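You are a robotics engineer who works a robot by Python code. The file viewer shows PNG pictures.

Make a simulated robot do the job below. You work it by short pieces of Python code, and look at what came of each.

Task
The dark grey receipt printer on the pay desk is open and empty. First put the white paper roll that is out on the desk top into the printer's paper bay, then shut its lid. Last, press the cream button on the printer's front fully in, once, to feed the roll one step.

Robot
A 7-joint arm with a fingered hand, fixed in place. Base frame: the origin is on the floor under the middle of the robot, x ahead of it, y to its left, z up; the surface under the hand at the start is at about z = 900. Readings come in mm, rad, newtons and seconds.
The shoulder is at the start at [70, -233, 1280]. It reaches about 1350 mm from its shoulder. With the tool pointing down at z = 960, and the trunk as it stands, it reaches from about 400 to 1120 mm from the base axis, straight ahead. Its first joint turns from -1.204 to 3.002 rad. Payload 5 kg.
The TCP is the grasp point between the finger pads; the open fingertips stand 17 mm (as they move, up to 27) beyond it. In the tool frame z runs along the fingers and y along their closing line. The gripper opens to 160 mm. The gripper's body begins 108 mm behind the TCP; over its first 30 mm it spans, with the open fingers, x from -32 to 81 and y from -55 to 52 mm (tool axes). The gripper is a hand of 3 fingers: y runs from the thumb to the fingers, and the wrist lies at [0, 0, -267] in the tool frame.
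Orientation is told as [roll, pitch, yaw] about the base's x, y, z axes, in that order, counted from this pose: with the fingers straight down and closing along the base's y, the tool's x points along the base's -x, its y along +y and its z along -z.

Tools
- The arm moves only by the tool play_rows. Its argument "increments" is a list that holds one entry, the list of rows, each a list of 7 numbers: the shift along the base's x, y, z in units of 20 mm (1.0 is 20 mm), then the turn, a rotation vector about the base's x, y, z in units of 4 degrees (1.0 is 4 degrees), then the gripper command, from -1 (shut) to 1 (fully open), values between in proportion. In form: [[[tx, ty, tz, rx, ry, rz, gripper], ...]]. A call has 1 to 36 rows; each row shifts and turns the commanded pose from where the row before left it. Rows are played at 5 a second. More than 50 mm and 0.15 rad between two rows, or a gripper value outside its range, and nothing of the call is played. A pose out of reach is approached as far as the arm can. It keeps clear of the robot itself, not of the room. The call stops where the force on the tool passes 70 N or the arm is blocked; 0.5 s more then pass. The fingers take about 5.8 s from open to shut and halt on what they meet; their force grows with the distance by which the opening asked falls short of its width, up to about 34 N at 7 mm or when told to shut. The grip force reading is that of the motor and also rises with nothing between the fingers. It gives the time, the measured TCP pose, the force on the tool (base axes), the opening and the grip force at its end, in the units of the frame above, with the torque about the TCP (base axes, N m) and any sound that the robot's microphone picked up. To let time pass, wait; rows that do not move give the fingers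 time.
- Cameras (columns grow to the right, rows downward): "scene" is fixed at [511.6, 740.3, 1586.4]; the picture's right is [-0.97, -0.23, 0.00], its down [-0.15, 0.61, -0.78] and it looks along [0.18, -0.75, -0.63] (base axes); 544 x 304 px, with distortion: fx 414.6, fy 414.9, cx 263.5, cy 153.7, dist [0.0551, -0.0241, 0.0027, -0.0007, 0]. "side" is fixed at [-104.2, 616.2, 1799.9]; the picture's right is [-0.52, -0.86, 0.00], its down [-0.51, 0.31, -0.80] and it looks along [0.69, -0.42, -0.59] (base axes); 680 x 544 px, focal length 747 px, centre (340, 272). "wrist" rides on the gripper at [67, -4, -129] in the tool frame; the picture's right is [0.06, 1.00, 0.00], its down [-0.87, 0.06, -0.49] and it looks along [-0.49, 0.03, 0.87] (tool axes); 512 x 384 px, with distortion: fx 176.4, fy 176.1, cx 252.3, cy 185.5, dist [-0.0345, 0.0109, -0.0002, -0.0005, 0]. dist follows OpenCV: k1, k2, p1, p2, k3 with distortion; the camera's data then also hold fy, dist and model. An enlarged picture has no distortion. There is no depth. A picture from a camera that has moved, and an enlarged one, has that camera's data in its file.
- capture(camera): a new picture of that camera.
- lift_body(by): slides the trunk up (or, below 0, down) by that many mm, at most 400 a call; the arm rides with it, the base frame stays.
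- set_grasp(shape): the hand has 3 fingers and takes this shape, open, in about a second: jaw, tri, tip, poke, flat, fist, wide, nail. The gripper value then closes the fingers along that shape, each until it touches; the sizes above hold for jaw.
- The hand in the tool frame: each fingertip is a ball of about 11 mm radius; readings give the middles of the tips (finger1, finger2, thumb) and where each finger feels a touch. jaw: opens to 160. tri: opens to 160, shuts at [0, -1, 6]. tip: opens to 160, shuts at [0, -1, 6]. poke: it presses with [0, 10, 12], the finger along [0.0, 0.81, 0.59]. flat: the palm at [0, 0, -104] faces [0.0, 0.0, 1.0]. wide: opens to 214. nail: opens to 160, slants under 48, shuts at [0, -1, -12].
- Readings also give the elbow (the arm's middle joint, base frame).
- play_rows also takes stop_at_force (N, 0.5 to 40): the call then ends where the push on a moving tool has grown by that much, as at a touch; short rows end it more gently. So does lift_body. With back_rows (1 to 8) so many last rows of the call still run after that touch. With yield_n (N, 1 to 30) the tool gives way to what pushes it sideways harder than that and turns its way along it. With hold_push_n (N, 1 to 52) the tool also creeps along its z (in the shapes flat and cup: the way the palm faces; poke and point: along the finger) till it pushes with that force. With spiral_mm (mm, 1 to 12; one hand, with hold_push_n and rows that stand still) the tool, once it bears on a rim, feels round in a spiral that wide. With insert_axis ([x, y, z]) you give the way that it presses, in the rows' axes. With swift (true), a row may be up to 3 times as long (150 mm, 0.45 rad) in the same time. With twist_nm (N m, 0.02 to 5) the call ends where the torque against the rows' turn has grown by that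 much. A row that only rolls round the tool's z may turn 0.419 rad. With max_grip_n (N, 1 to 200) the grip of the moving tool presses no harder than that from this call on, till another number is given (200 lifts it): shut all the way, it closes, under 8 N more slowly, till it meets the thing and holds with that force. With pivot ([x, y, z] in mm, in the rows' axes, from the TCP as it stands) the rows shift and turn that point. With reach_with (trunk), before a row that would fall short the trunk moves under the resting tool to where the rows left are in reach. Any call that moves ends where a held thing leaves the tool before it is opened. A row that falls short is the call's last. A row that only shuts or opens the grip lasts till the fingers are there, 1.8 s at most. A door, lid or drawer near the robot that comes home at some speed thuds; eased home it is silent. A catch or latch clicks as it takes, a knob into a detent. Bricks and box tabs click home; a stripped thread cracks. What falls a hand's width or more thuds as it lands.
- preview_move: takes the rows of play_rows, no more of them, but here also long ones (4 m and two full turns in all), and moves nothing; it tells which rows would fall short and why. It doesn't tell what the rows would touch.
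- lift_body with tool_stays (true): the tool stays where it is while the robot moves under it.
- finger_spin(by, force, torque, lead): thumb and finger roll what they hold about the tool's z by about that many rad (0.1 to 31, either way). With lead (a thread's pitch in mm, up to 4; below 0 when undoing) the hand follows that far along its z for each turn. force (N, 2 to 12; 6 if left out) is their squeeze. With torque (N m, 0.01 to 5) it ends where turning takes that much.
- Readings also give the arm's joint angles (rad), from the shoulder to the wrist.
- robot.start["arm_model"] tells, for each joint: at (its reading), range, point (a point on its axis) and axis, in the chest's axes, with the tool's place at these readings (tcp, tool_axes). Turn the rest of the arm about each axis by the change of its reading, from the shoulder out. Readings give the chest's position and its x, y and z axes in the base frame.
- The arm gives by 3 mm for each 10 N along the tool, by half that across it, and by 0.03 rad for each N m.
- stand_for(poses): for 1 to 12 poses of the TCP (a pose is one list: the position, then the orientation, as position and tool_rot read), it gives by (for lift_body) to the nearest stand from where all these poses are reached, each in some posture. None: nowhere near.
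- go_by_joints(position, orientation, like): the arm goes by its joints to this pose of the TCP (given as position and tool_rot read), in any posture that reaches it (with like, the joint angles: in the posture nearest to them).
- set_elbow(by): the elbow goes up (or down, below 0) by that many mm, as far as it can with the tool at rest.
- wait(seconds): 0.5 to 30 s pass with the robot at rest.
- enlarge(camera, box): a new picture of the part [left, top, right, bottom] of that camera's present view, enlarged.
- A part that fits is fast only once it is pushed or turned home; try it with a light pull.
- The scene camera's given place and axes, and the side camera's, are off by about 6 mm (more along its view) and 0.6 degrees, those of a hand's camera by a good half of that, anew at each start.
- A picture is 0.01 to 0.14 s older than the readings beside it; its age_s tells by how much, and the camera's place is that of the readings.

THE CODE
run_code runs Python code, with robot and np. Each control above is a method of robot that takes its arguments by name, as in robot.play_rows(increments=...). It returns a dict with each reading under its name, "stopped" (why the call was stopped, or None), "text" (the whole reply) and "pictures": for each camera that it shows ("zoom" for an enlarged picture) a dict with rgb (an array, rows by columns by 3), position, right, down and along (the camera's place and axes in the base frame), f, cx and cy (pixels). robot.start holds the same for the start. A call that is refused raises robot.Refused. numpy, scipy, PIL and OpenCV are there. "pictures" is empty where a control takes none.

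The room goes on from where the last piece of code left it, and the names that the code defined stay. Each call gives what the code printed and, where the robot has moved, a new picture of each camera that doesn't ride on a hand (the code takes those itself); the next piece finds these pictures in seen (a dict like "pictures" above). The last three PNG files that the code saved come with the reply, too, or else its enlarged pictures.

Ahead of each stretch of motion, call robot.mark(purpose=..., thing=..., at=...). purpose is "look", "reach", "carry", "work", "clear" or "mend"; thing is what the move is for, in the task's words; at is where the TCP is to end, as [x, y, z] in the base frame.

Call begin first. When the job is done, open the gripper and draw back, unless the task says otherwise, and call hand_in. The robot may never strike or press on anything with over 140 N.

Request:
begin()

```text
The code runs in /workdir/runs/start0.
clock: 0.0
position: [694.4, -5.1, 1234.8]
tool_rot: [0.002, 0.001, -0.002]
contact_force: [1.2, -0.4, -0.2]
torque: [0.02, 0.03, -0.02]
opening: 160.0
grip_force: 0.0
shape: jaw
fingertips: [[15.1, 90.6, 7.2], [-15.0, 90.0, 7.3], [0.0, -92.2, 5.0]]
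joint angles: [2.224, 0.36, -1.796, 1.785, -1.461, 0.592, 1.389]
elbow: [500.6, -397.5, 1599.3]
trunk travel left (down, up): [-670.0, 270.0]
chest position: [6.9, -2.1, 1278.9]
chest axes: [[1.0, 0.0004, -0.0045], [-0.0004, 1.0, 0.0025], [0.0045, -0.0025, 1.0]]
at 0 s; pictures: scene, side
```

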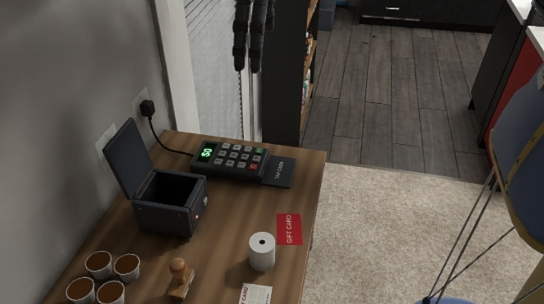

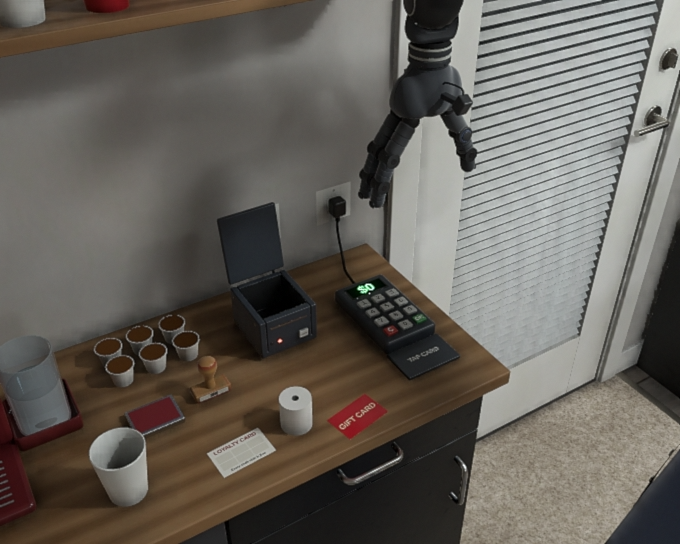

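```python
from PIL import Image
import cv2
print(robot.start.keys())
print(robot.start['arm_model'])
def save(p,name):
    Image.fromarray(np.asarray(p['rgb']).astype(np.uint8)).save(name)
def info(p):
    return {k:v for k,v in p.items() if k!='rgb'}
z1=robot.enlarge(camera='side',box=[200,190,350,370])['pictures']['zoom']; save(z1,'z1.png'); print(info(z1), z1['rgb'].shape)
z2=robot.enlarge(camera='scene',box=[90,110,230,250])['pictures']['zoom']; save(z2,'z2.png'); print(info(z2), z2['rgb'].shape)
w0=robot.capture(camera='wrist')['pictures']['wrist']; save(w0,'w0.png'); print(info(w0))
for k,p in robot.start['pictures'].items(): print(k,info(p))
```

```text
dict_keys(['stopped', 'text', 'clock', 'position', 'tool_rot', 'contact_force', 'torque', 'opening', 'grip_force', 'shape', 'fingertips', 'joint angles', 'elbow', 'trunk travel left (down, up)', 'chest position', 'chest axes', 'pictures', 'arm_model'])
{'at': [2.22303, 0.35989, -1.79647, 1.78634, -1.46084, 0.59219, 1.38893], 'range': [[-1.15192, 2.96706], [-0.40143, 2.56563], [-2.56563, 2.56563], [0.03491, 2.51327], [-1.46608, 1.46608], [-2.00713, 2.00713], [-3.00197, 3.00197]], 'point': [[64.3, -142.0, 1.2], [64.3, -230.0, 1.4], [189.2, -289.1, 97.8], [496.0, -392.6, 323.9], [628.6, 11.7, 305.8], [681.0, 1.9, 228.1], [681.4, 1.6, 173.1]], 'axis': [[0.0, -1.0, 0.0025], [0.6105, -0.002, -0.792], [0.7413, -0.3508, 0.5723], [-0.5326, 0.2115, 0.8195], [0.8115, -0.1476, 0.5654], [0.1807, 0.9835, -0.0026], [0.0082, -0.0041, -1.0]], 'slides': [False, False, False, False, False, False, False], 'tcp': [683.2, 0.7, -38.7], 'tool_axes': [[-1.0, -0.0002, -0.0082], [-0.0002, 1.0, -0.0041], [0.0082, -0.0041, -1.0]]}
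{'position': array([-104.2,  616.2, 1799.9]), 'right': array([-0.5157, -0.8568,  0.    ]), 'down': array([-0.5084,  0.306 , -0.8049]), 'along': array([ 0.6896, -0.4151, -0.5934]), 'f': 2258.5, 'cx': 536.4, 'cy': 247.8, 'age_s': 0.031} (544, 680, 3)
{'position': array([ 511.6,  740.3, 1586.4]), 'right': array([-0.9731, -0.2306,  0.    ]), 'down': array([-0.1456,  0.6145, -0.7753]), 'along': array([ 0.1788, -0.7544, -0.6316]), 'f': 913.9, 'cx': 498.1, 'cy': 96.1, 'age_s': 0.048} (307, 544, 3)
{'position': array([ 627.9,   -9.6, 1363. ]), 'right': array([-6.28e-02,  9.98e-01,  5.00e-04]), 'down': array([0.8694, 0.0545, 0.4911]), 'along': array([ 0.49  ,  0.0312, -0.8711]), 'f': 176.4, 'cx': 252.3, 'cy': 185.5, 'fy': 176.1, 'dist': array([-0.0345,  0.0109, -0.0002, -0.0005,  0.    ]), 'model': 'radial', 'age_s': 0.024}
scene {'position': array([ 511.6,  740.3, 1586.4]), 'right': array([-0.9731, -0.2306,  0.    ]), 'down': array([-0.1456,  0.6145, -0.7753]), 'along': array([ 0.1788, -0.7544, -0.6316]), 'f': 414.6, 'cx': 263.5, 'cy': 153.7, 'fy': 414.9, 'dist': array([ 0.0551, -0.0241,  0.0027, -0.0007,  0.    ]), 'model': 'radial', 'age_s': 0.048}
wrist {'position': array([ 627.9,   -9.6, 1363. ]), 'right': array([-6.28e-02,  9.98e-01,  5.00e-04]), 'down': array([0.8694, 0.0545, 0.4911]), 'along': array([ 0.49  ,  0.0312, -0.8711]), 'f': 176.4, 'cx': 252.3, 'cy': 185.5, 'fy': 176.1, 'dist': array([-0.0345,  0.0109, -0.0002, -0.0005,  0.    ]), 'model': 'radial', 'age_s': 0.024}
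side {'position': array([-104.2,  616.2, 1799.9]), 'right': array([-0.5157, -0.8568,  0.    ]), 'down': array([-0.5084,  0.306 , -0.8049]), 'along': array([ 0.6896, -0.4151, -0.5934]), 'f': 747.3, 'cx': 340.0, 'cy': 272.0, 'age_s': 0.031}
at 0 s; pictures: z1.png, z2.png, w0.png
```

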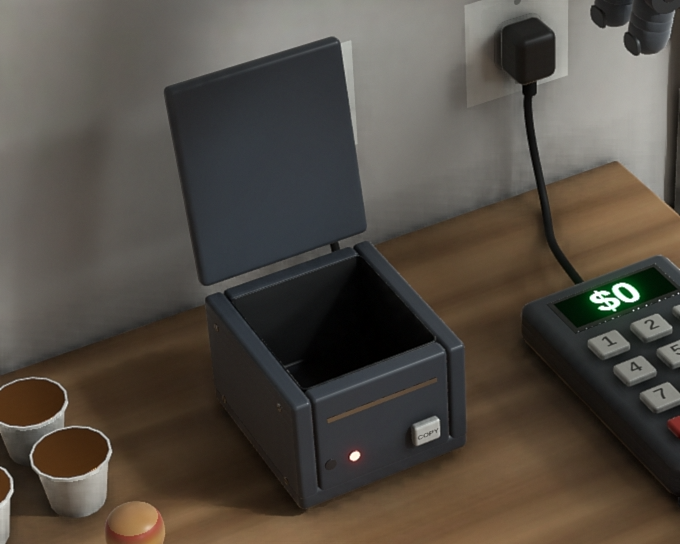

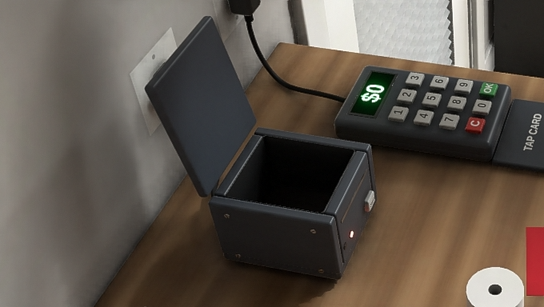

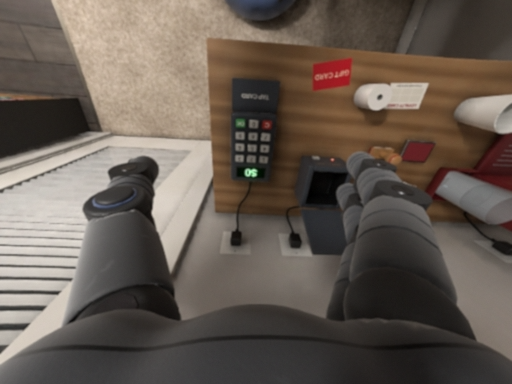

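```python
def zoom(cam,box,name,scale=1):
    z=robot.enlarge(camera=cam,box=box)['pictures']['zoom']
    if scale!=1:
        im=cv2.resize(np.asarray(z['rgb']).astype(np.uint8),None,fx=scale,fy=scale,interpolation=cv2.INTER_CUBIC)
        z=dict(z); z['rgb']=im; z['f']*=scale; z['cx']=(z['cx']+0.5)*scale-0.5; z['cy']=(z['cy']+0.5)*scale-0.5
    save(z,name); print(name,z['f'],z['cx'],z['cy'],z['rgb'].shape)
    return z
zs=zoom('side',[215,260,335,365],'zs.png',1.5)
zc=zoom('scene',[115,160,240,242],'zc.png',2)
zw=zoom('wrist',[280,140,380,260],'zw.png',2)
```

```text
zs.png 5807.700000000001 1015.4499999999999 93.55000000000001 (816, 1020, 3)
zc.png 3116.4 1186.1 -45.7 (614, 1088, 3)
zw.png 1105.2 16.7 290.9 (768, 1024, 3)
at 0 s; pictures: zs.png, zc.png, zw.png
```

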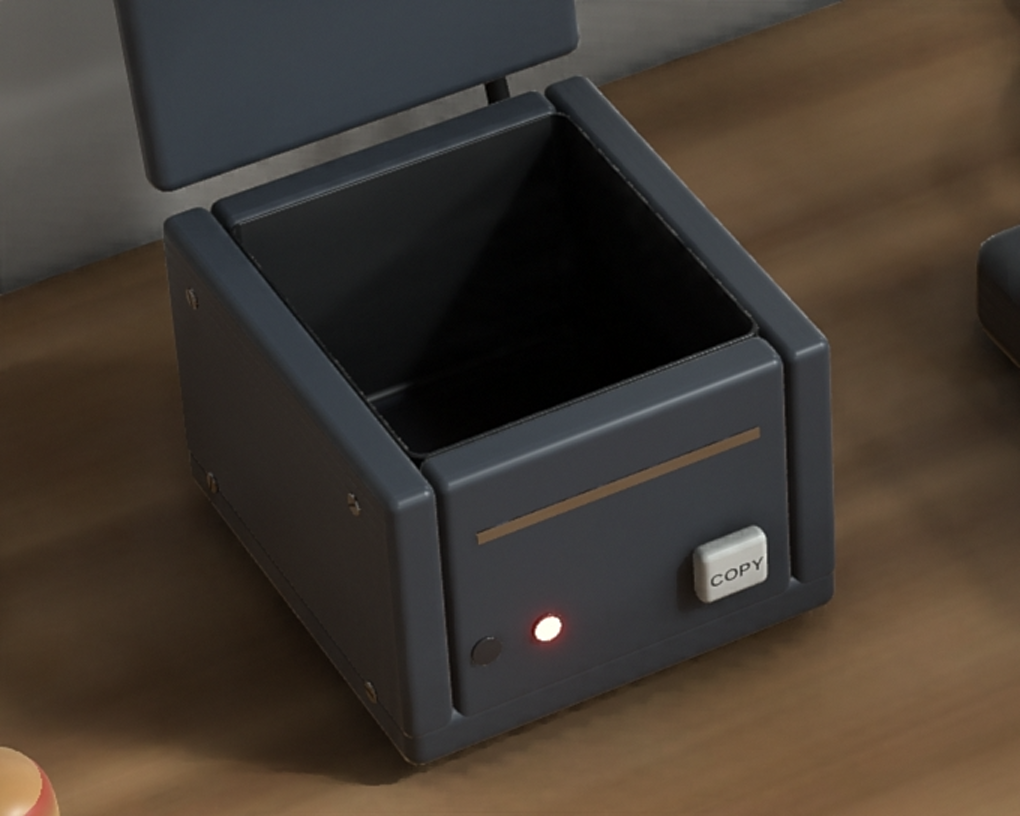

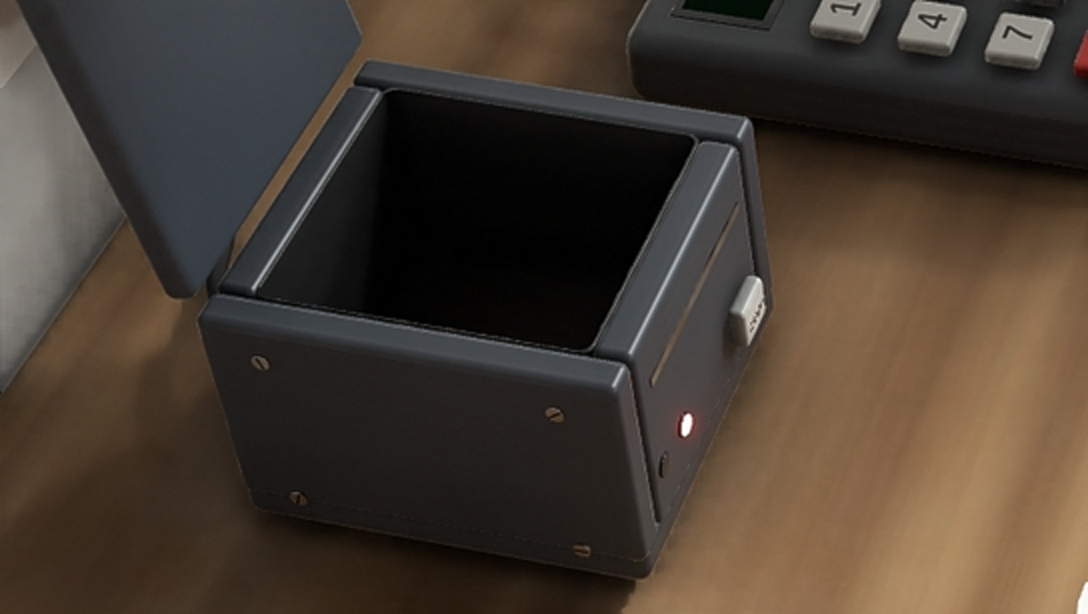

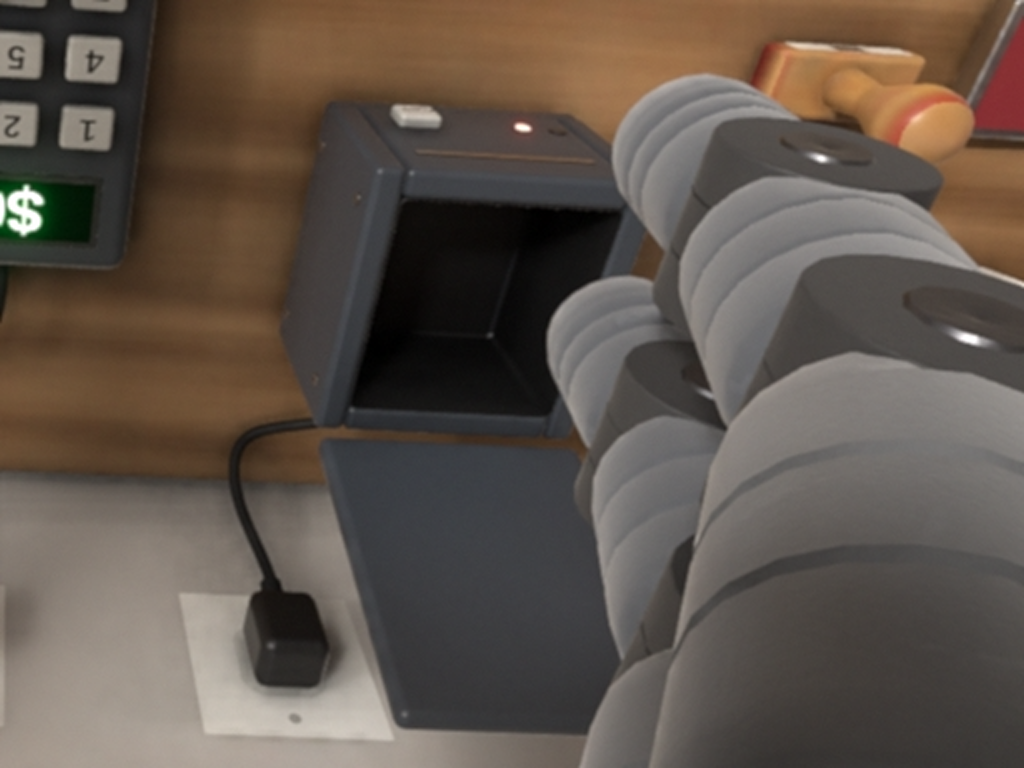

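```python
rs=zoom('side',[240,365,354,456],'rs.png',1)
rc=zoom('scene',[217,225,308,276],'rc.png',1.5)
rw=zoom('wrist',[330,65,415,129],'rw.png',1.5)
```

```text
rs.png 4457.7 596.5 -554.1 (544, 680, 3)
rc.png 3728.7000000000003 416.95000000000005 -634.4000000000001 (460, 816, 3)
rw.png 1516.65 -673.4000000000001 1067.1999999999998 (576, 768, 3)
at 0 s; pictures: rs.png, rc.png, rw.png
```

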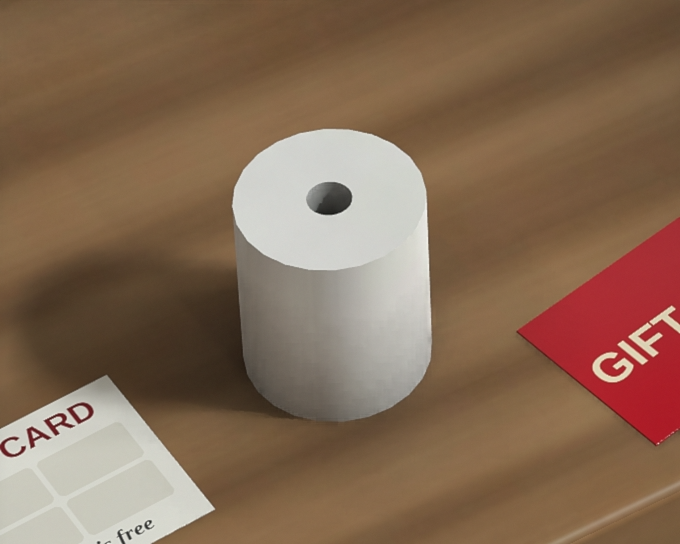

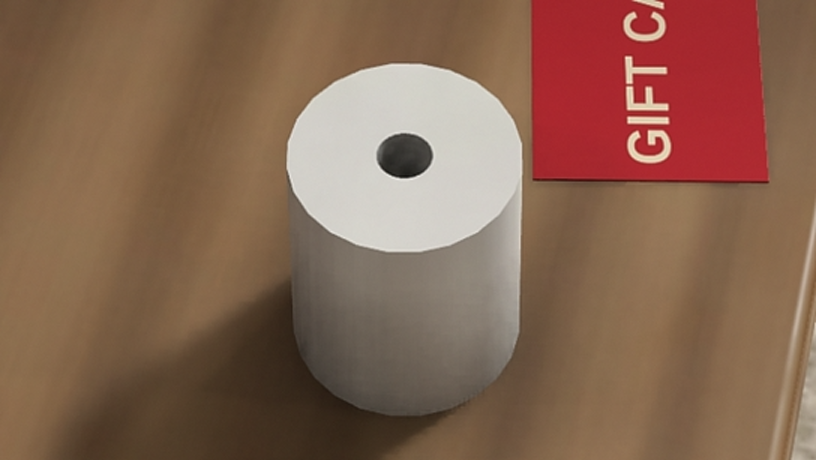

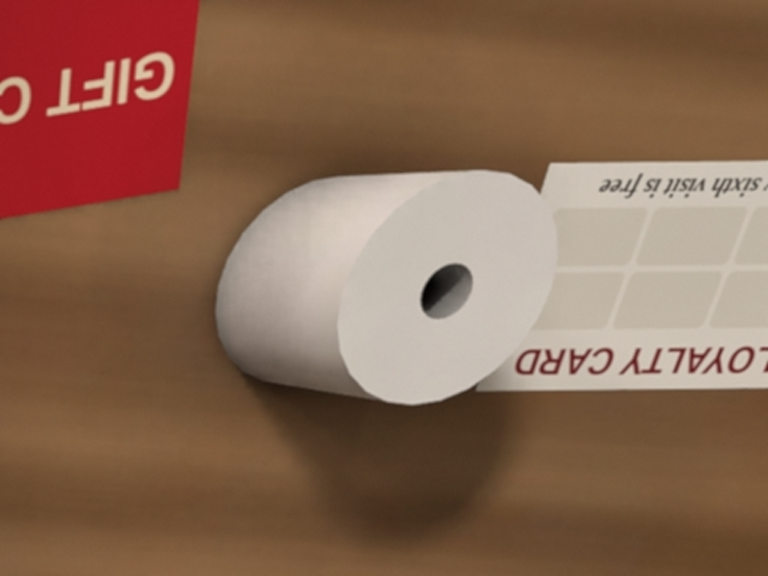

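```python
np.set_printoptions(precision=2,suppress=True,linewidth=150)
def ray(p,u,v):
    x=(u-p['cx'])/p['f']; y=(v-p['cy'])/p.get('fy',p['f'])
    if 'dist' in p and p['dist'] is not None:
        K=np.array([[p['f'],0,p['cx']],[0,p.get('fy',p['f']),p['cy']],[0,0,1]])
        x,y=cv2.undistortPoints(np.array([[[u,v]]],float),K,np.array(p['dist'],float))[0,0]
    d=np.array(p['right'])*x+np.array(p['down'])*y+np.array(p['along'])
    return np.array(p['position'],float),d/np.linalg.norm(d)
def tri(*obs):
    A=np.zeros((3,3));b=np.zeros(3);R=[]
    for p,u,v in obs:
        o,d=ray(p,u,v);M=np.eye(3)-np.outer(d,d);A+=M;b+=M@o;R.append((o,M))
    X=np.linalg.solve(A,b)
    return X,[round(float(np.linalg.norm(M@(X-o))),1) for o,M in R]
def onz(p,u,v,z):
    o,d=ray(p,u,v);return o+d*(z-o[2])/d[2]
def proj(p,X):
    d=np.asarray(X,float)-p['position'];z=d@p['along']
    x=d@p['right']/z;y=d@p['down']/z
    if 'dist' in p:
        k1,k2,p1,p2,k3=p['dist'];r2=x*x+y*y;s=1+k1*r2+k2*r2*r2
        x,y=x*s+2*p1*x*y+p2*(r2+2*x*x),y*s+p1*(r2+2*y*y)+2*p2*x*y
    return np.stack([p['cx']+p['f']*x,p['cy']+p.get('fy',p['f'])*y],-1)
print('roll top',tri((rs,329,198),(rc,404.5,155),(rw,446.5,291)))
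print('gift corner',tri((rs,517,331),(rc,533,179),(rw,179,189)))
print('led',tri((zs,548,628),(zc,686,424),(zw,523,127)))
print('led2',tri((zs,486,651),(zc,664,464),(zw,557,131)))
print('bay far right',tri((zs,557,111),(zc,384,88),(zw,353,407)))
print('bay near right',tri((zs,759,332),(zc,699,137),(zw,402,198)))
print('bay near left',tri((zs,417,462),(zc,592,354),(zw,625,209)))
print('bay far left',tri((zs,231,226),(zc,252,294),(zw,550,415)))
print('button',tri((zs,736,570),(zc,756,312),(zw,416,112)))
print('screws',tri((zs,191,298),(zc,260,362)),tri((zs,353,503),(zc,555,414)),tri((zs,211,483),(zc,298,498)),tri((zs,370,692),(zc,582,550)))
ks=zoom('side',[330,265,470,385],'ks.png',1.5)
kc=zoom('scene',[185,128,305,196],'kc.png',2)
kw=zoom('wrist',[200,70,310,190],'kw.png',2)
```

```text
roll top (array([628.01, 254.8 , 962.2 ]), [3.1, 3.4, 0.6])
gift corner (array([608.61, 211.28, 906.49]), [3.4, 3.5, 0.6])
led (array([778.  , 205.22, 941.71]), [2.2, 3.4, 1.7])
led2 (array([779.05, 219.91, 940.99]), [2.4, 3.5, 1.6])
bay far right (array([885.8 , 145.19, 991.78]), [1.1, 3.6, 2.6])
bay near right (array([791.27, 143.45, 990.93]), [1.9, 3.7, 2.1])
bay near left (array([790.5 , 228.  , 990.09]), [1.9, 3.1, 1.7])
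bay far left (array([885.88, 228.4 , 990.53]), [0.9, 3.5, 2.9])
button (array([773.82, 160.21, 941.84]), [2.3, 3.2, 1.1])
screws (array([881.91, 241.04, 978.99]), [2.1, 2.1]) (array([798.73, 240.29, 978.52]), [2.4, 2.4]) (array([881.76, 240.86, 924.21]), [2.3, 2.3]) (array([798.45, 240.09, 923.64]), [2.7, 2.7])
ks.png 5081.700000000001 102.25 47.800000000000004 (816, 1020, 3)
kc.png 3754.8 710.9 232.7 (614, 1088, 3)
kw.png 1109.2 494.7 739.7 (768, 1024, 3)
at 0 s; pictures: ks.png, kc.png, kw.png
```

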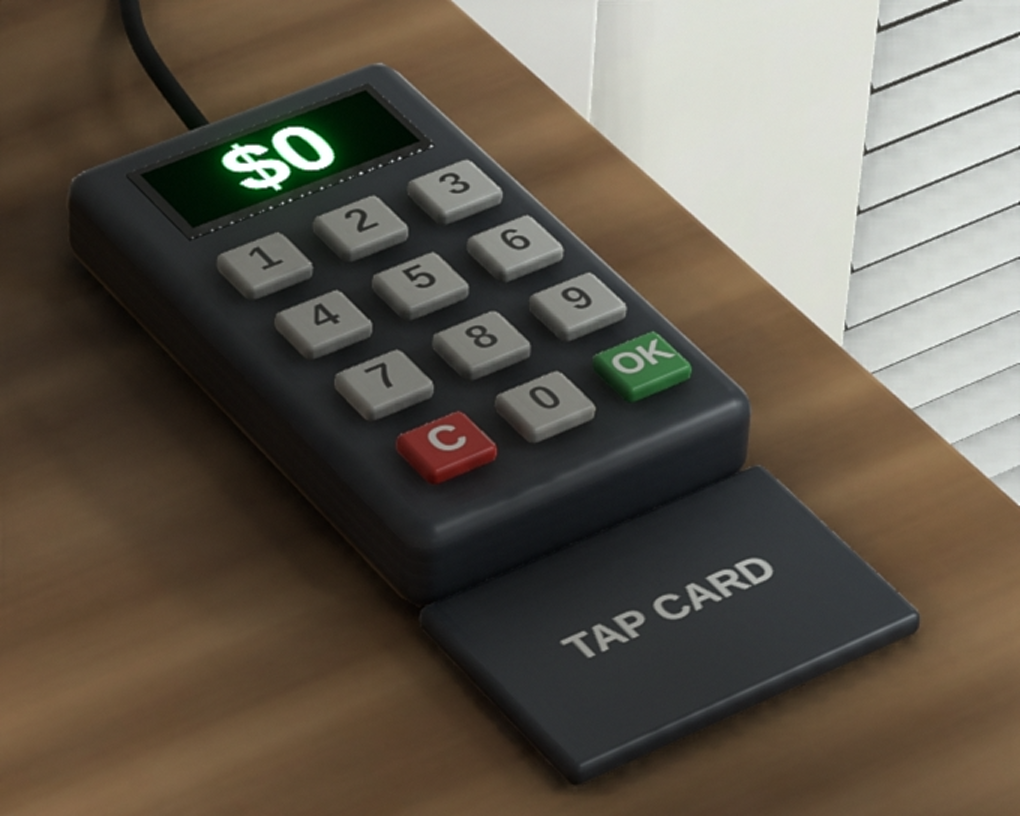

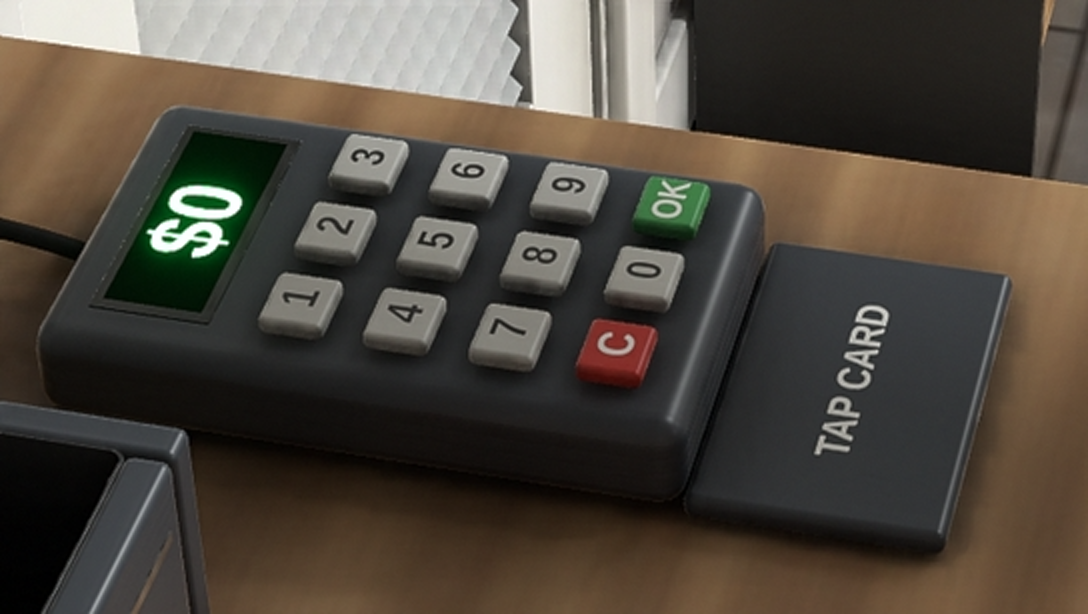

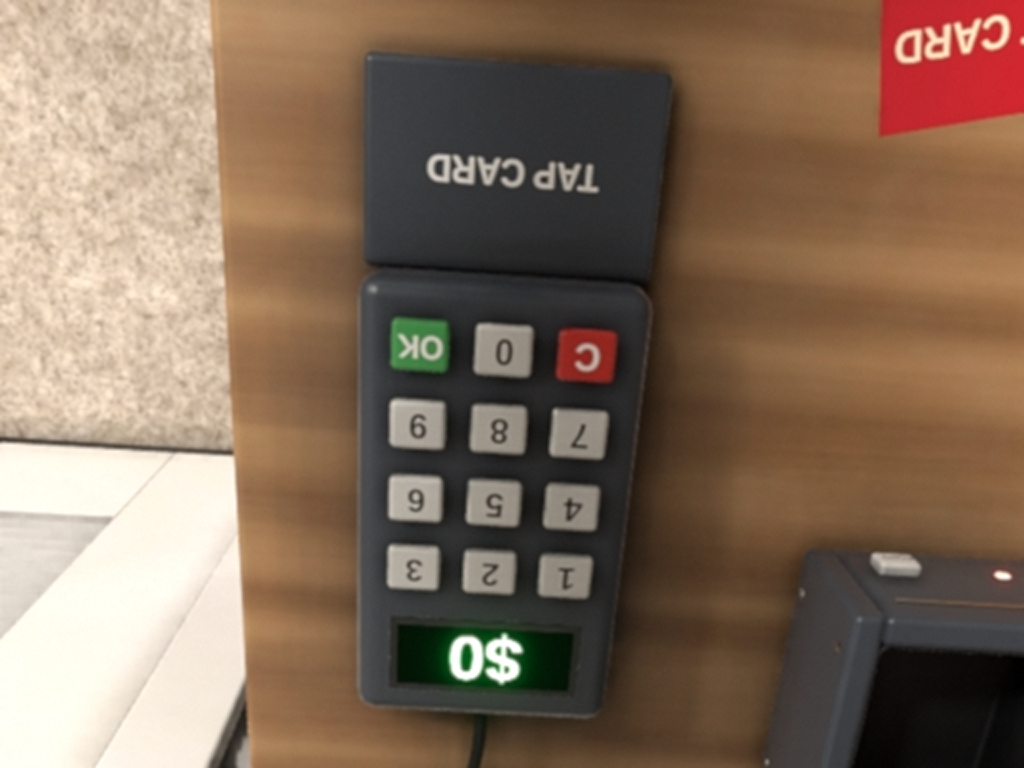

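```python
o,d=ray(zw,491,336)
for z in [905,910,915,920,925,930]: print(onz(zw,491,336,z))
print('rim',onz(zw,550,415,991),onz(zw,353,407,991),onz(zw,402,198,991),onz(zw,625,209,991))
hs=zoom('side',[340,30,500,220],'hs.png',1.5)
hc=zoom('scene',[200,0,310,85],'hc.png',2)
b=zoom('wrist',[300,160,360,212],'b.png',2)
im=(255*(np.asarray(b['rgb'])/255.)**0.5).astype(np.uint8);Image.fromarray(im).save('b.png')
```

```text
[896.25 238.94 905.  ]
[893.32 236.22 910.  ]
[890.39 233.51 915.  ]
[887.46 230.8  920.  ]
[884.53 228.08 925.  ]
[881.6  225.37 930.  ]
rim [882.06 227.04 991.  ] [883.16 145.04 991.  ] [788.99 143.14 991.  ] [788.23 226.77 991.  ]
hs.png 3209.5499999999997 166.60000000000002 1039.6 (816, 1020, 3)
hc.png 3019.8 605.9 1114.3 (614, 1088, 3)
b.png 2569.0 -630.9 376.7 (768, 1024, 3)
at 0 s; pictures: hs.png, hc.png, b.png
```

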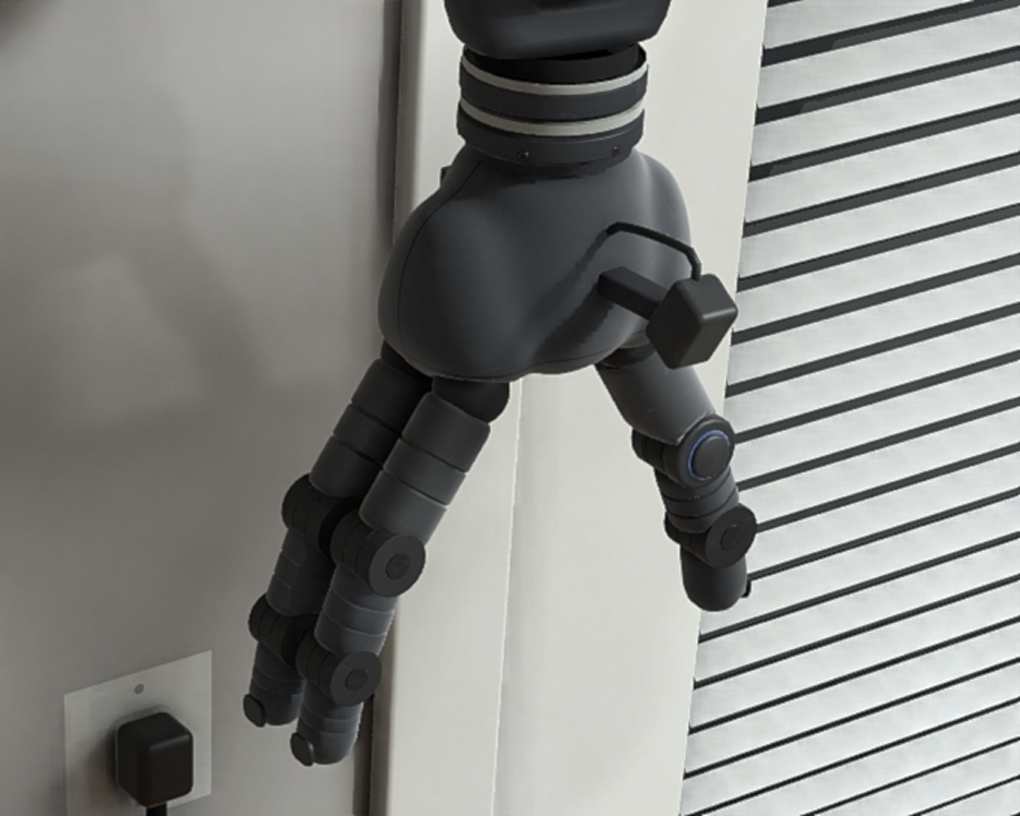

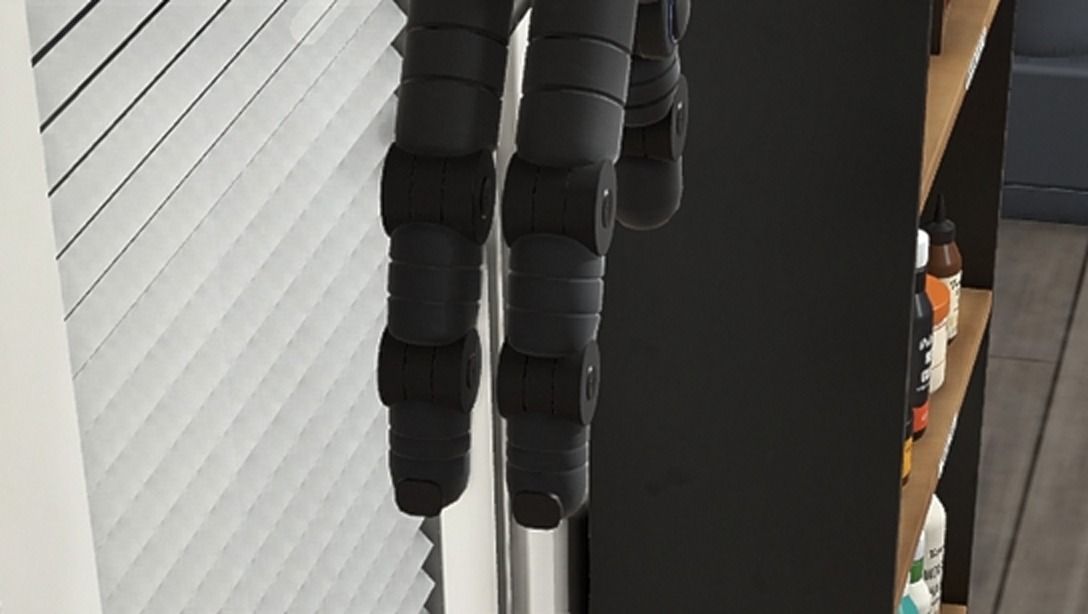

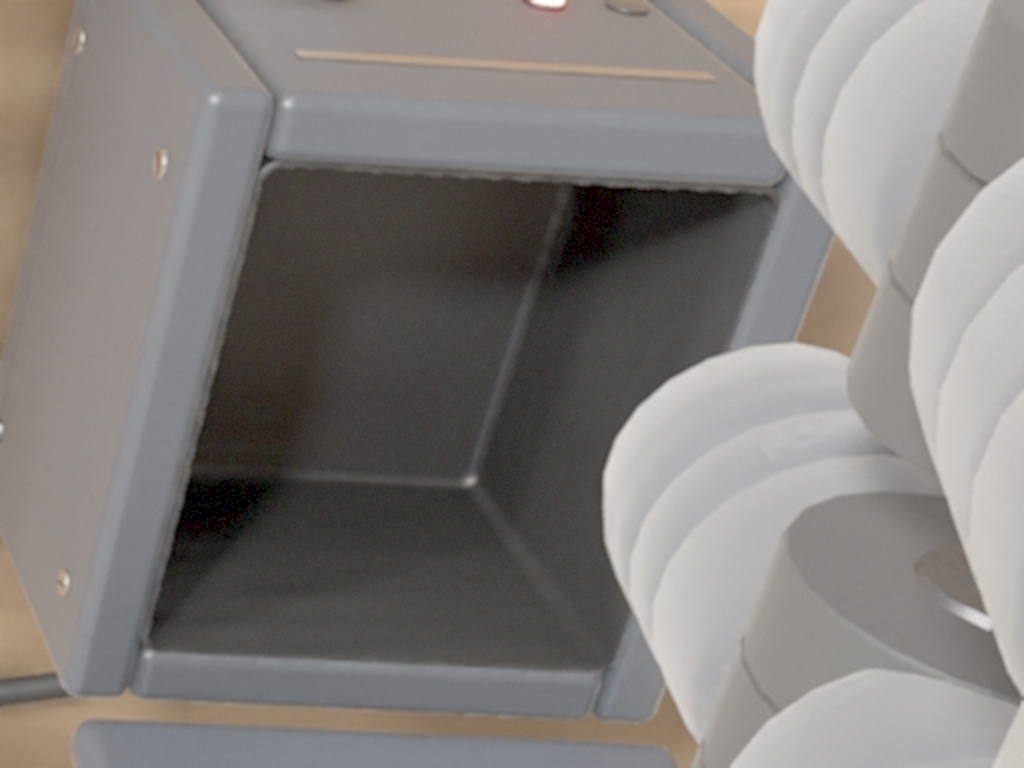

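```python
ls=zoom('side',[195,190,325,300],'ls.png',1.5)
lc=zoom('scene',[70,110,230,200],'lc.png',2)
lw=zoom('wrist',[60,130,460,330],'lw.png',2)
```

```text
ls.png 5543.700000000001 1103.65 608.5 (816, 1020, 3)
lc.png 2835.6 1312.7 298.9 (614, 1088, 3)
lw.png 439.4 491.5 270.5 (768, 1024, 3)
at 0 s; pictures: ls.png, lc.png, lw.png
```

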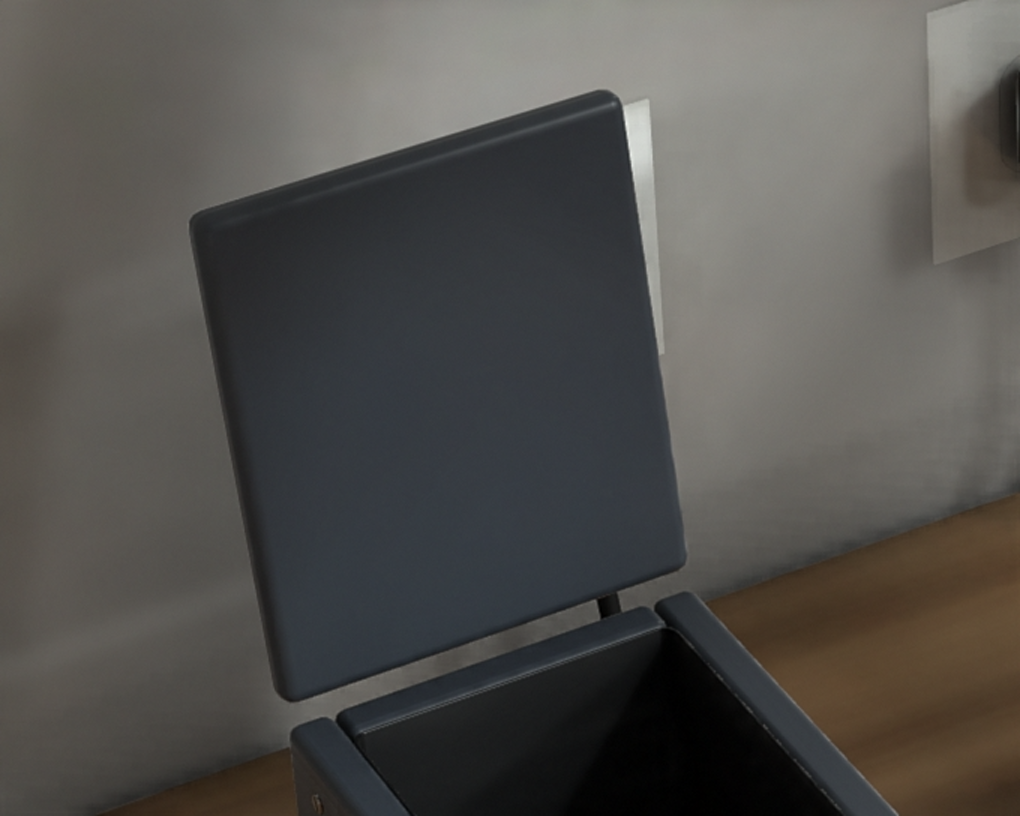

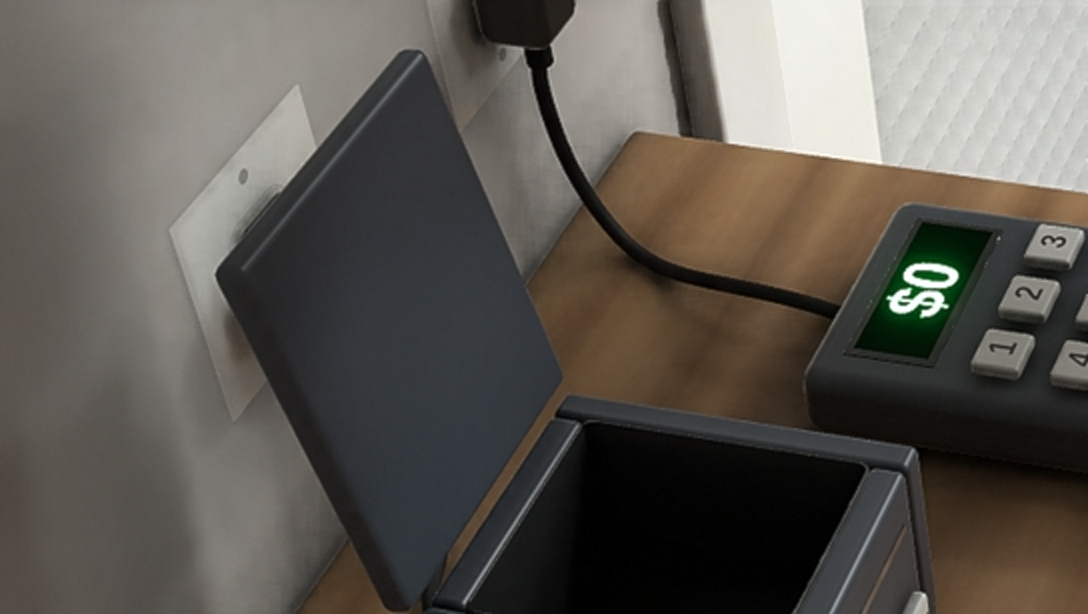

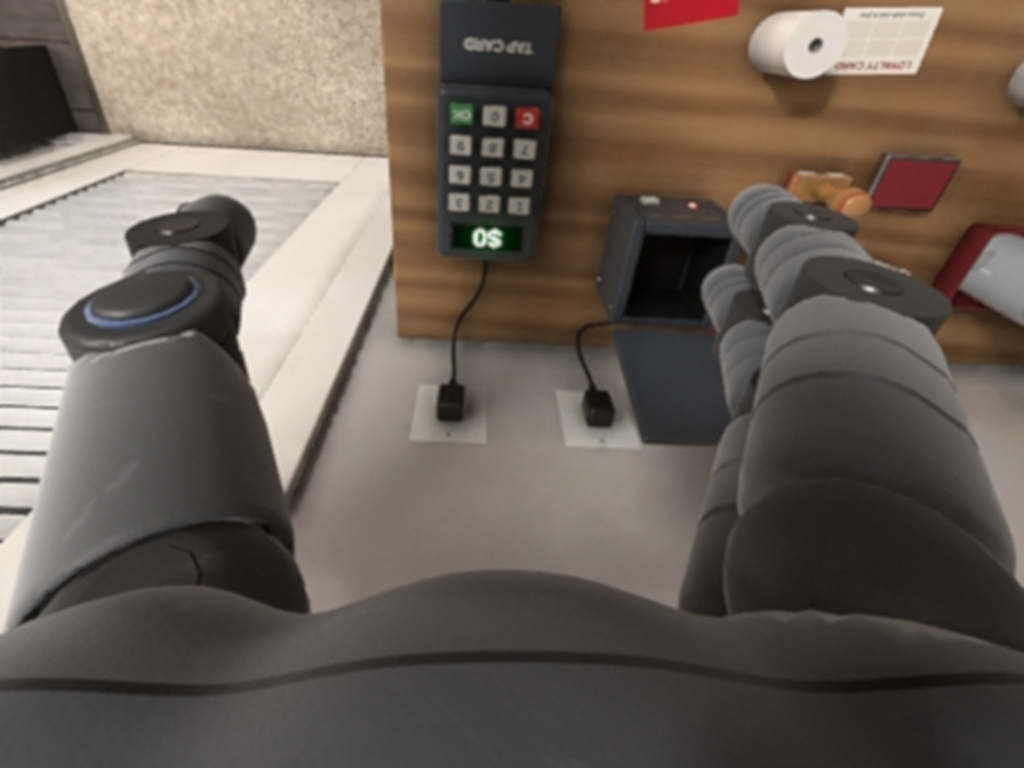

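```python
from scipy.spatial.transform import Rotation as Rot, Slerp
from scipy.optimize import least_squares
R0=np.diag([-1.,1,-1])
def Rof(rpy): return Rot.from_euler('xyz',rpy).as_matrix()@R0
def rpyof(R): return Rot.from_matrix(R@R0.T).as_euler('xyz')
P0=np.array(robot.start['position']);Rs=Rof(robot.start['tool_rot'])
for p in [zs,rs,ks,hs,ls,z1]: p['cam']='side'
for p in [zc,rc,kc,hc,lc,z2]: p['cam']='scene'
for p in [zw,rw,kw,lw,b,w0]: p['cam']='wrist'
def corr(p,c):
    # c: 6 params in camera frame
    A=np.stack([p['right'],p['down'],p['along']],1)
    u,_,vt=np.linalg.svd(A);A=u@vt
    q=dict(p);q['position']=np.array(p['position'])+A@c[:3]
    B=A@Rot.from_rotvec(c[3:]).as_matrix()
    q['right'],q['down'],q['along']=B.T
    return q
pts={
'roll':[(rs,329,198),(rc,404.5,155),(rw,446.5,291)],
'gift':[(rs,517,331),(rc,533,179),(rw,179,189)],
'gift2':[(rs,656,444),(rc,769,181)],
'loy':[(rs,108,375),(rw,476,391)],
'loy2':[(rs,215,509),(rw,550,163)],
'led':[(zs,548,628),(zc,686,424),(zw,523,127)],
'led2':[(zs,486,651),(zc,664,464),(zw,557,131)],
'bFR':[(zs,557,111),(zc,384,88),(zw,353,407)],
'bNR':[(zs,759,332),(zc,699,137),(zw,402,198)],
'bNL':[(zs,417,462),(zc,592,354),(zw,625,209)],
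'bFL':[(zs,231,226),(zc,252,294),(zw,550,415)],
'btn':[(zs,736,570),(zc,756,312),(zw,416,112)],
's1':[(zs,191,298),(zc,260,362)],'s2':[(zs,353,503),(zc,555,414)],'s3':[(zs,211,483),(zc,298,498)],'s4':[(zs,370,692),(zc,582,550)],
'k0':[(ks,544,398),(kc,643,270),(kw,504,353)],
'k8':[(ks,481,337),(kc,540,254),(kw,499,431)],
'k3':[(ks,455,183),(kc,368,156),(kw,414,570)],
'kC':[(ks,447,438),(kc,616,344),(kw,587,357)],
'deskc':[(z1,615,161),(lc,636,131),(lw,398,337)],
'sock':[(ls,650,98),(lc,298,85),(zw,204,734)],
}
known=[]
ft=np.array(robot.start['fingertips']);FT=P0+ft@Rs.T
known=[(hs,326,735,FT[0]),(hs,277,698,FT[1]),(hs,714,583,FT[2]),(hc,547,483,FT[0]),(hc,430,471,FT[1]),(hc,646,194,FT[2])]
for p,u,v,X in known: print(proj(p,X),u,v)
cams=['side','scene','wrist']
def BA(pts,known):
    names=list(pts)
    X0=np.array([tri(*pts[n])[0] for n in names])
    def res(x):
        C={c:x[6*i:6*i+6]*[1,1,1,1e-3,1e-3,1e-3] for i,c in enumerate(cams)}
        X=x[18:].reshape(-1,3);r=[];cache={}
        def cp(p):
            if id(p) not in cache: cache[id(p)]=corr(p,C[p['cam']])
            return cache[id(p)]
        for n,Xi in zip(names,X):
            for p,u,v in pts[n]:
                q=cp(p);dep=(Xi-q['position'])@q['along']
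                r+=list((proj(q,Xi)-[u,v])*dep/p['f']/0.5)
        for p,u,v,Xi in known:
            q=cp(p);dep=(Xi-q['position'])@q['along']
            r+=list((proj(q,Xi)-[u,v])*dep/p['f']/1.2)
        for c in cams:
            s=0.55 if c=='wrist' else 1
            r+=list(C[c]/(s*np.array([3.5,3.5,6,.006,.006,.006])))
        return np.array(r)
    s=least_squares(res,np.r_[np.zeros(18),X0.ravel()])
    C={c:s.x[6*i:6*i+6]*[1,1,1,1e-3,1e-3,1e-3] for i,c in enumerate(cams)}
    cov=np.linalg.inv(s.jac.T@s.jac);sd=np.sqrt(np.diag(cov))[18:].reshape(-1,3)
    print('cost',s.cost,len(s.fun));print(s.x[:18].reshape(3,6))
    XX=dict(zip(names,s.x[18:].reshape(-1,3)))
    for n,e in zip(names,sd): print(n,XX[n],e)
    return C,XX
C,XX=BA(pts,known)
def cc(p): return corr(p,C[p['cam']])
def T(*obs): return tri(*[(cc(p),u,v) for p,u,v in obs])
def onpl(p,u,v,ax,val):
    o,d=ray(cc(p),u,v);return o+d*(val-o[ax])/d[ax]
print('lid top L',T((ls,203,228),(lc,243,272)),'R',T((ls,618,102),(lc,422,55),(zw,404,716)))
print('lid bot L',T((ls,290,697),(lc,412,603)),'R',T((ls,685,566),(lc,562,380),(zw,326,443)))
print('finger joints',[Rs.T@(onpl(hs,u,v,0,P0[0]-29)-P0) for u,v in [(400,566),(358,679)]])
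print('thumb joints',[Rs.T@(onpl(hs,u,v,0,P0[0]-15)-P0) for u,v in [(711,455),(734,537)]])
```

```text
[314.   746.95] 326 735
[268.41 708.39] 277 698
[707.08 592.17] 714 583
[556.12 515.68] 547 483
[440.19 501.69] 430 471
[658.33 216.13] 646 194
cost 15.878097435252657 148
[[-3.7   1.37  3.76 -1.45  0.8  -0.98]
 [ 2.56  6.12 -4.96 -3.13 -0.47  5.01]
 [-1.21  1.06 -0.38  1.72  3.06  0.39]]
roll [627.18 259.13 957.41] [1.29 1.46 1.72]
gift [607.82 215.29 901.02] [1.34 1.47 1.92]
gift2 [554.9  204.43 902.  ] [1.47 1.58 2.08]
loy [650.61 315.41 900.57] [1.47 1.64 2.02]
loy2 [595.97 311.49 900.18] [1.46 1.65 2.01]
led [778.62 208.6  936.02] [1.46 1.4  1.84]
led2 [779.63 223.41 935.41] [1.47 1.42 1.85]
bFR [887.42 147.6  986.05] [1.63 1.34 1.73]
bNR [792.19 146.17 985.07] [1.37 1.3  1.64]
bNL [791.1  231.47 984.92] [1.42 1.38 1.68]
bFL [887.24 231.52 985.34] [1.67 1.42 1.76]
btn [774.57 163.18 935.75] [1.42 1.36 1.83]
s1 [881.62 244.62 973.89] [1.93 1.63 2.12]
s2 [797.58 244.53 974.19] [1.63 1.57 1.98]
s3 [881.72 244.47 918.78] [2.04 1.7  2.36]
s4 [797.54 244.34 919.04] [1.74 1.64 2.21]
k0 [703.98  -1.21 937.69] [1.27 1.41 1.84]
k8 [732.56  -1.1  938.  ] [1.32 1.42 1.85]
k3 [790.48 -31.93 938.11] [1.47 1.5  1.93]
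kC [703.58  29.52 937.71] [1.26 1.37 1.81]
deskc [ 996.69 -109.    900.24] [2.38 1.95 2.45]
sock [ 999.84   90.34 1059.94] [1.93 1.37 1.62]
lid top L (array([ 917.49,  243.53, 1116.32]), [0.1, 0.1]) R (array([ 920.53,  136.78, 1114.54]), [0.3, 0.5, 0.4])
lid bot L (array([896.03, 242.83, 996.15]), [0.4, 0.4]) R (array([899.34, 136.65, 992.79]), [0.9, 1.0, 1.6])
finger joints [array([ 29.2 ,  72.13, -59.82]), array([ 29.2 ,  86.96, -21.59])]
thumb joints [array([ 14.92, -69.26, -58.52]), array([ 14.85, -84.52, -22.47])]
at 0 s; pictures: none, as the robot has not moved
```

```python
from scipy.interpolate import CubicSpline, PchipInterpolator
AM=robot.start['arm_model']
def fk(r):
    q=np.array(r['joint angles']);Tm=np.eye(4);P=[]
    for i in range(7):
        p=np.array(AM['point'][i]);a=np.array(AM['axis'][i]);a=a/np.linalg.norm(a)
        P.append((Tm@np.r_[p,1])[:3])
        Ri=Rot.from_rotvec(a*(q[i]-AM['at'][i])).as_matrix();M=np.eye(4);M[:3,:3]=Ri;M[:3,3]=p-Ri@p;Tm=Tm@M
    P.append((Tm@np.r_[AM['tcp'],1])[:3])
    return np.array(r['chest position'])+np.array(P)@np.array(r['chest axes'])
last=robot.start
def pose(r=None):
    r=r or last
    return np.array(r['position'],float),Rof(r['tool_rot'])
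def Ryt(yaw,tilt=0,az=0):
    # yaw about z, then fingers tilted toward +x by tilt, then all turned by az
    return (Rot.from_euler('z',az,degrees=True)*Rot.from_euler('y',-tilt,degrees=True)*Rot.from_euler('z',yaw,degrees=True)).as_matrix()@R0
def g(op): return float(np.clip(op/80-1,-1,1))
def rows_from(Ps,Rs_,Gs,start=None):
    p,R=start or pose();rows=[]
    for P,Q,G in zip(Ps,Rs_,Gs):
        rv=Rot.from_matrix(Q@R.T).as_rotvec()
        rows.append([*map(float,(P-p)/20),*map(float,np.degrees(rv)/4),float(G)]);p,R=P,Q
    return rows
def bez(ctrl,t):
    c=[np.array(x,float) for x in ctrl]
    while len(c)>1: c=[a*(1-t)+b_*t for a,b_ in zip(c[:-1],c[1:])]
    return c[0]
def ease(t): return 0.5-0.5*np.cos(np.pi*np.clip(t,0,1))
def path(ctrl,R1,G,n,rot=(0,1),start=None):
    p,R=start or pose()
    tt=np.linspace(0,1,400);B=np.array([bez([p]+list(ctrl),t) for t in tt])
    s=np.r_[0,np.cumsum(np.linalg.norm(np.diff(B,axis=0),axis=1))];s/=s[-1]
    e=ease(np.arange(1,n+1)/n)
    Ps=np.stack([np.interp(e,s,B[:,k]) for k in range(3)],1)
    sl=Slerp([0,1],Rot.from_matrix([R,R1]))
    Rq=sl(ease((np.arange(1,n+1)/n-rot[0])/(rot[1]-rot[0]))).as_matrix()
    Gs=G if hasattr(G,'__len__') else [G]*n
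    return rows_from(Ps,Rq,Gs,(p,R))
def play(rows,**k):
    global last
    last=robot.play_rows(increments=[rows],**k);print(last['text']);return last
YAW=48
rows=path([[640,200,1180],[627,259,1100],[627,259,1015]],Ryt(YAW),g(76),16)
print(np.array(rows))
print(robot.preview_move(increments=[rows+[[0,0,-2.6,0,0,0,0],[0,0,5,0,0,0,0],[10.6,-3.5,0,0,0,0,0],[0,0,-4,0,0,0,0]]])['text'])
print(fk(last))
S0=dict(robot.start['pictures']['side']);S0['cam']='side'
for x in [750,800,850]: print(onpl(S0,0,57,0,x),onpl(S0,290,4,0,x))
```

```text
[[-0.04  0.17 -0.05 -0.   -0.    0.12 -0.05]
 [-0.13  0.5  -0.14 -0.   -0.    0.34 -0.05]
 [-0.21  0.81 -0.24 -0.   -0.    0.56 -0.05]
 [-0.29  1.09 -0.34 -0.   -0.    0.75 -0.05]
 [-0.34  1.31 -0.46 -0.   -0.    0.91 -0.05]
 [-0.38  1.47 -0.59 -0.   -0.    1.04 -0.05]
 [-0.4   1.56 -0.73 -0.   -0.    1.13 -0.05]
 [-0.4   1.56 -0.89 -0.   -0.    1.17 -0.05]
 [-0.37  1.46 -1.06 -0.   -0.    1.17 -0.05]
 [-0.31  1.25 -1.21 -0.   -0.    1.13 -0.05]
 [-0.23  0.95 -1.3  -0.   -0.    1.04 -0.05]
 [-0.14  0.61 -1.29 -0.   -0.    0.91 -0.05]
 [-0.07  0.31 -1.13 -0.   -0.    0.75 -0.05]
 [-0.03  0.12 -0.86 -0.   -0.    0.56 -0.05]
 [-0.01  0.03 -0.54 -0.   -0.    0.34 -0.05]
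 [-0.    0.   -0.18 -0.   -0.    0.12 -0.05]]
every row is in reach
fingertips at the last pose, as now bent (base frame): [[760.0, 239.0, 976.0], [780.0, 261.0, 976.0], [906.0, 128.0, 979.0]]
[[  71.26 -144.08 1279.46]
 [  71.3  -232.08 1279.44]
 [ 196.56 -291.39 1375.24]
 [ 504.18 -395.37 1600.01]
 [ 636.93    8.93 1582.97]
 [ 689.09   -0.63 1505.07]
 [ 689.33   -0.74 1450.07]
 [ 690.51   -0.91 1238.26]]
[ 750.    528.   1507.36] [ 750.    179.19 1509.01]
[ 800.    522.69 1490.36] [ 800.    153.37 1492.1 ]
[ 850.    517.39 1473.35] [ 850.    127.56 1475.19]
at 0 s; pictures: scene, side
```

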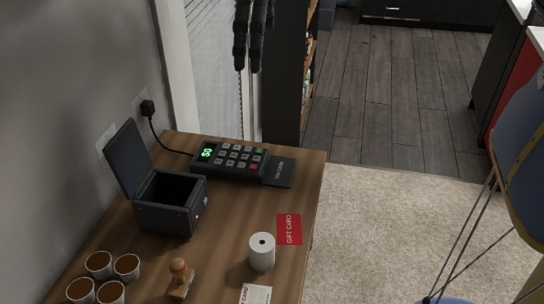

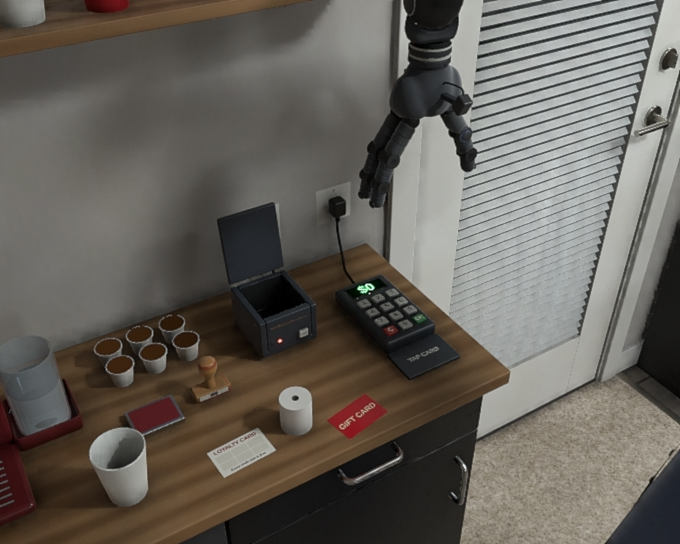

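```python
robot.mark(purpose='reach',thing='white paper roll',at=[627,259,1010])
rows=path([[640,200,1180],[627,259,1100],[627,259,1010]],Ryt(YAW),g(72),17)
r=play(rows)
print(fk(last))
w1=robot.capture(camera='wrist')['pictures']['wrist'];w1['cam']='wrist';save(w1,'w1.png')
r1=last
```

```text
clock: 4.4
position: [626.6, 259.1, 1011.1]
tool_rot: [-0.001, -0.002, 0.842]
contact_force: [0.0, -0.6, -0.2]
torque: [0.03, -0.03, 0.02]
opening: 71.8
grip_force: 0.2
shape: jaw
fingertips: [[15.6, 45.3, 6.4], [-14.9, 46.2, 5.7], [-0.2, -48.2, 4.8]]
joint angles: [2.1, -0.113, -1.976, 1.723, -1.033, 0.447, 1.009]
elbow: [555.6, -135.1, 1545.6]
joints allow a turn about the tool's z of: [2.094, -2.618]
trunk travel left (down, up): [-670.0, 270.0]
chest position: [6.0, -0.4, 1277.9]
chest axes: [[1.0, 0.0, -0.0045], [0.0, 1.0, 0.0006], [0.0045, -0.0006, 1.0]]
[[  70.31 -142.4  1278.73]
 [  70.3  -230.4  1278.87]
 [ 214.83 -211.25 1363.33]
 [ 556.14 -132.16 1545.56]
 [ 579.5   252.58 1364.44]
 [ 619.12  263.49 1279.65]
 [ 619.4   263.17 1224.65]
 [ 620.6   262.29 1012.84]]
at 4 s; pictures: scene, side, w1.png
```

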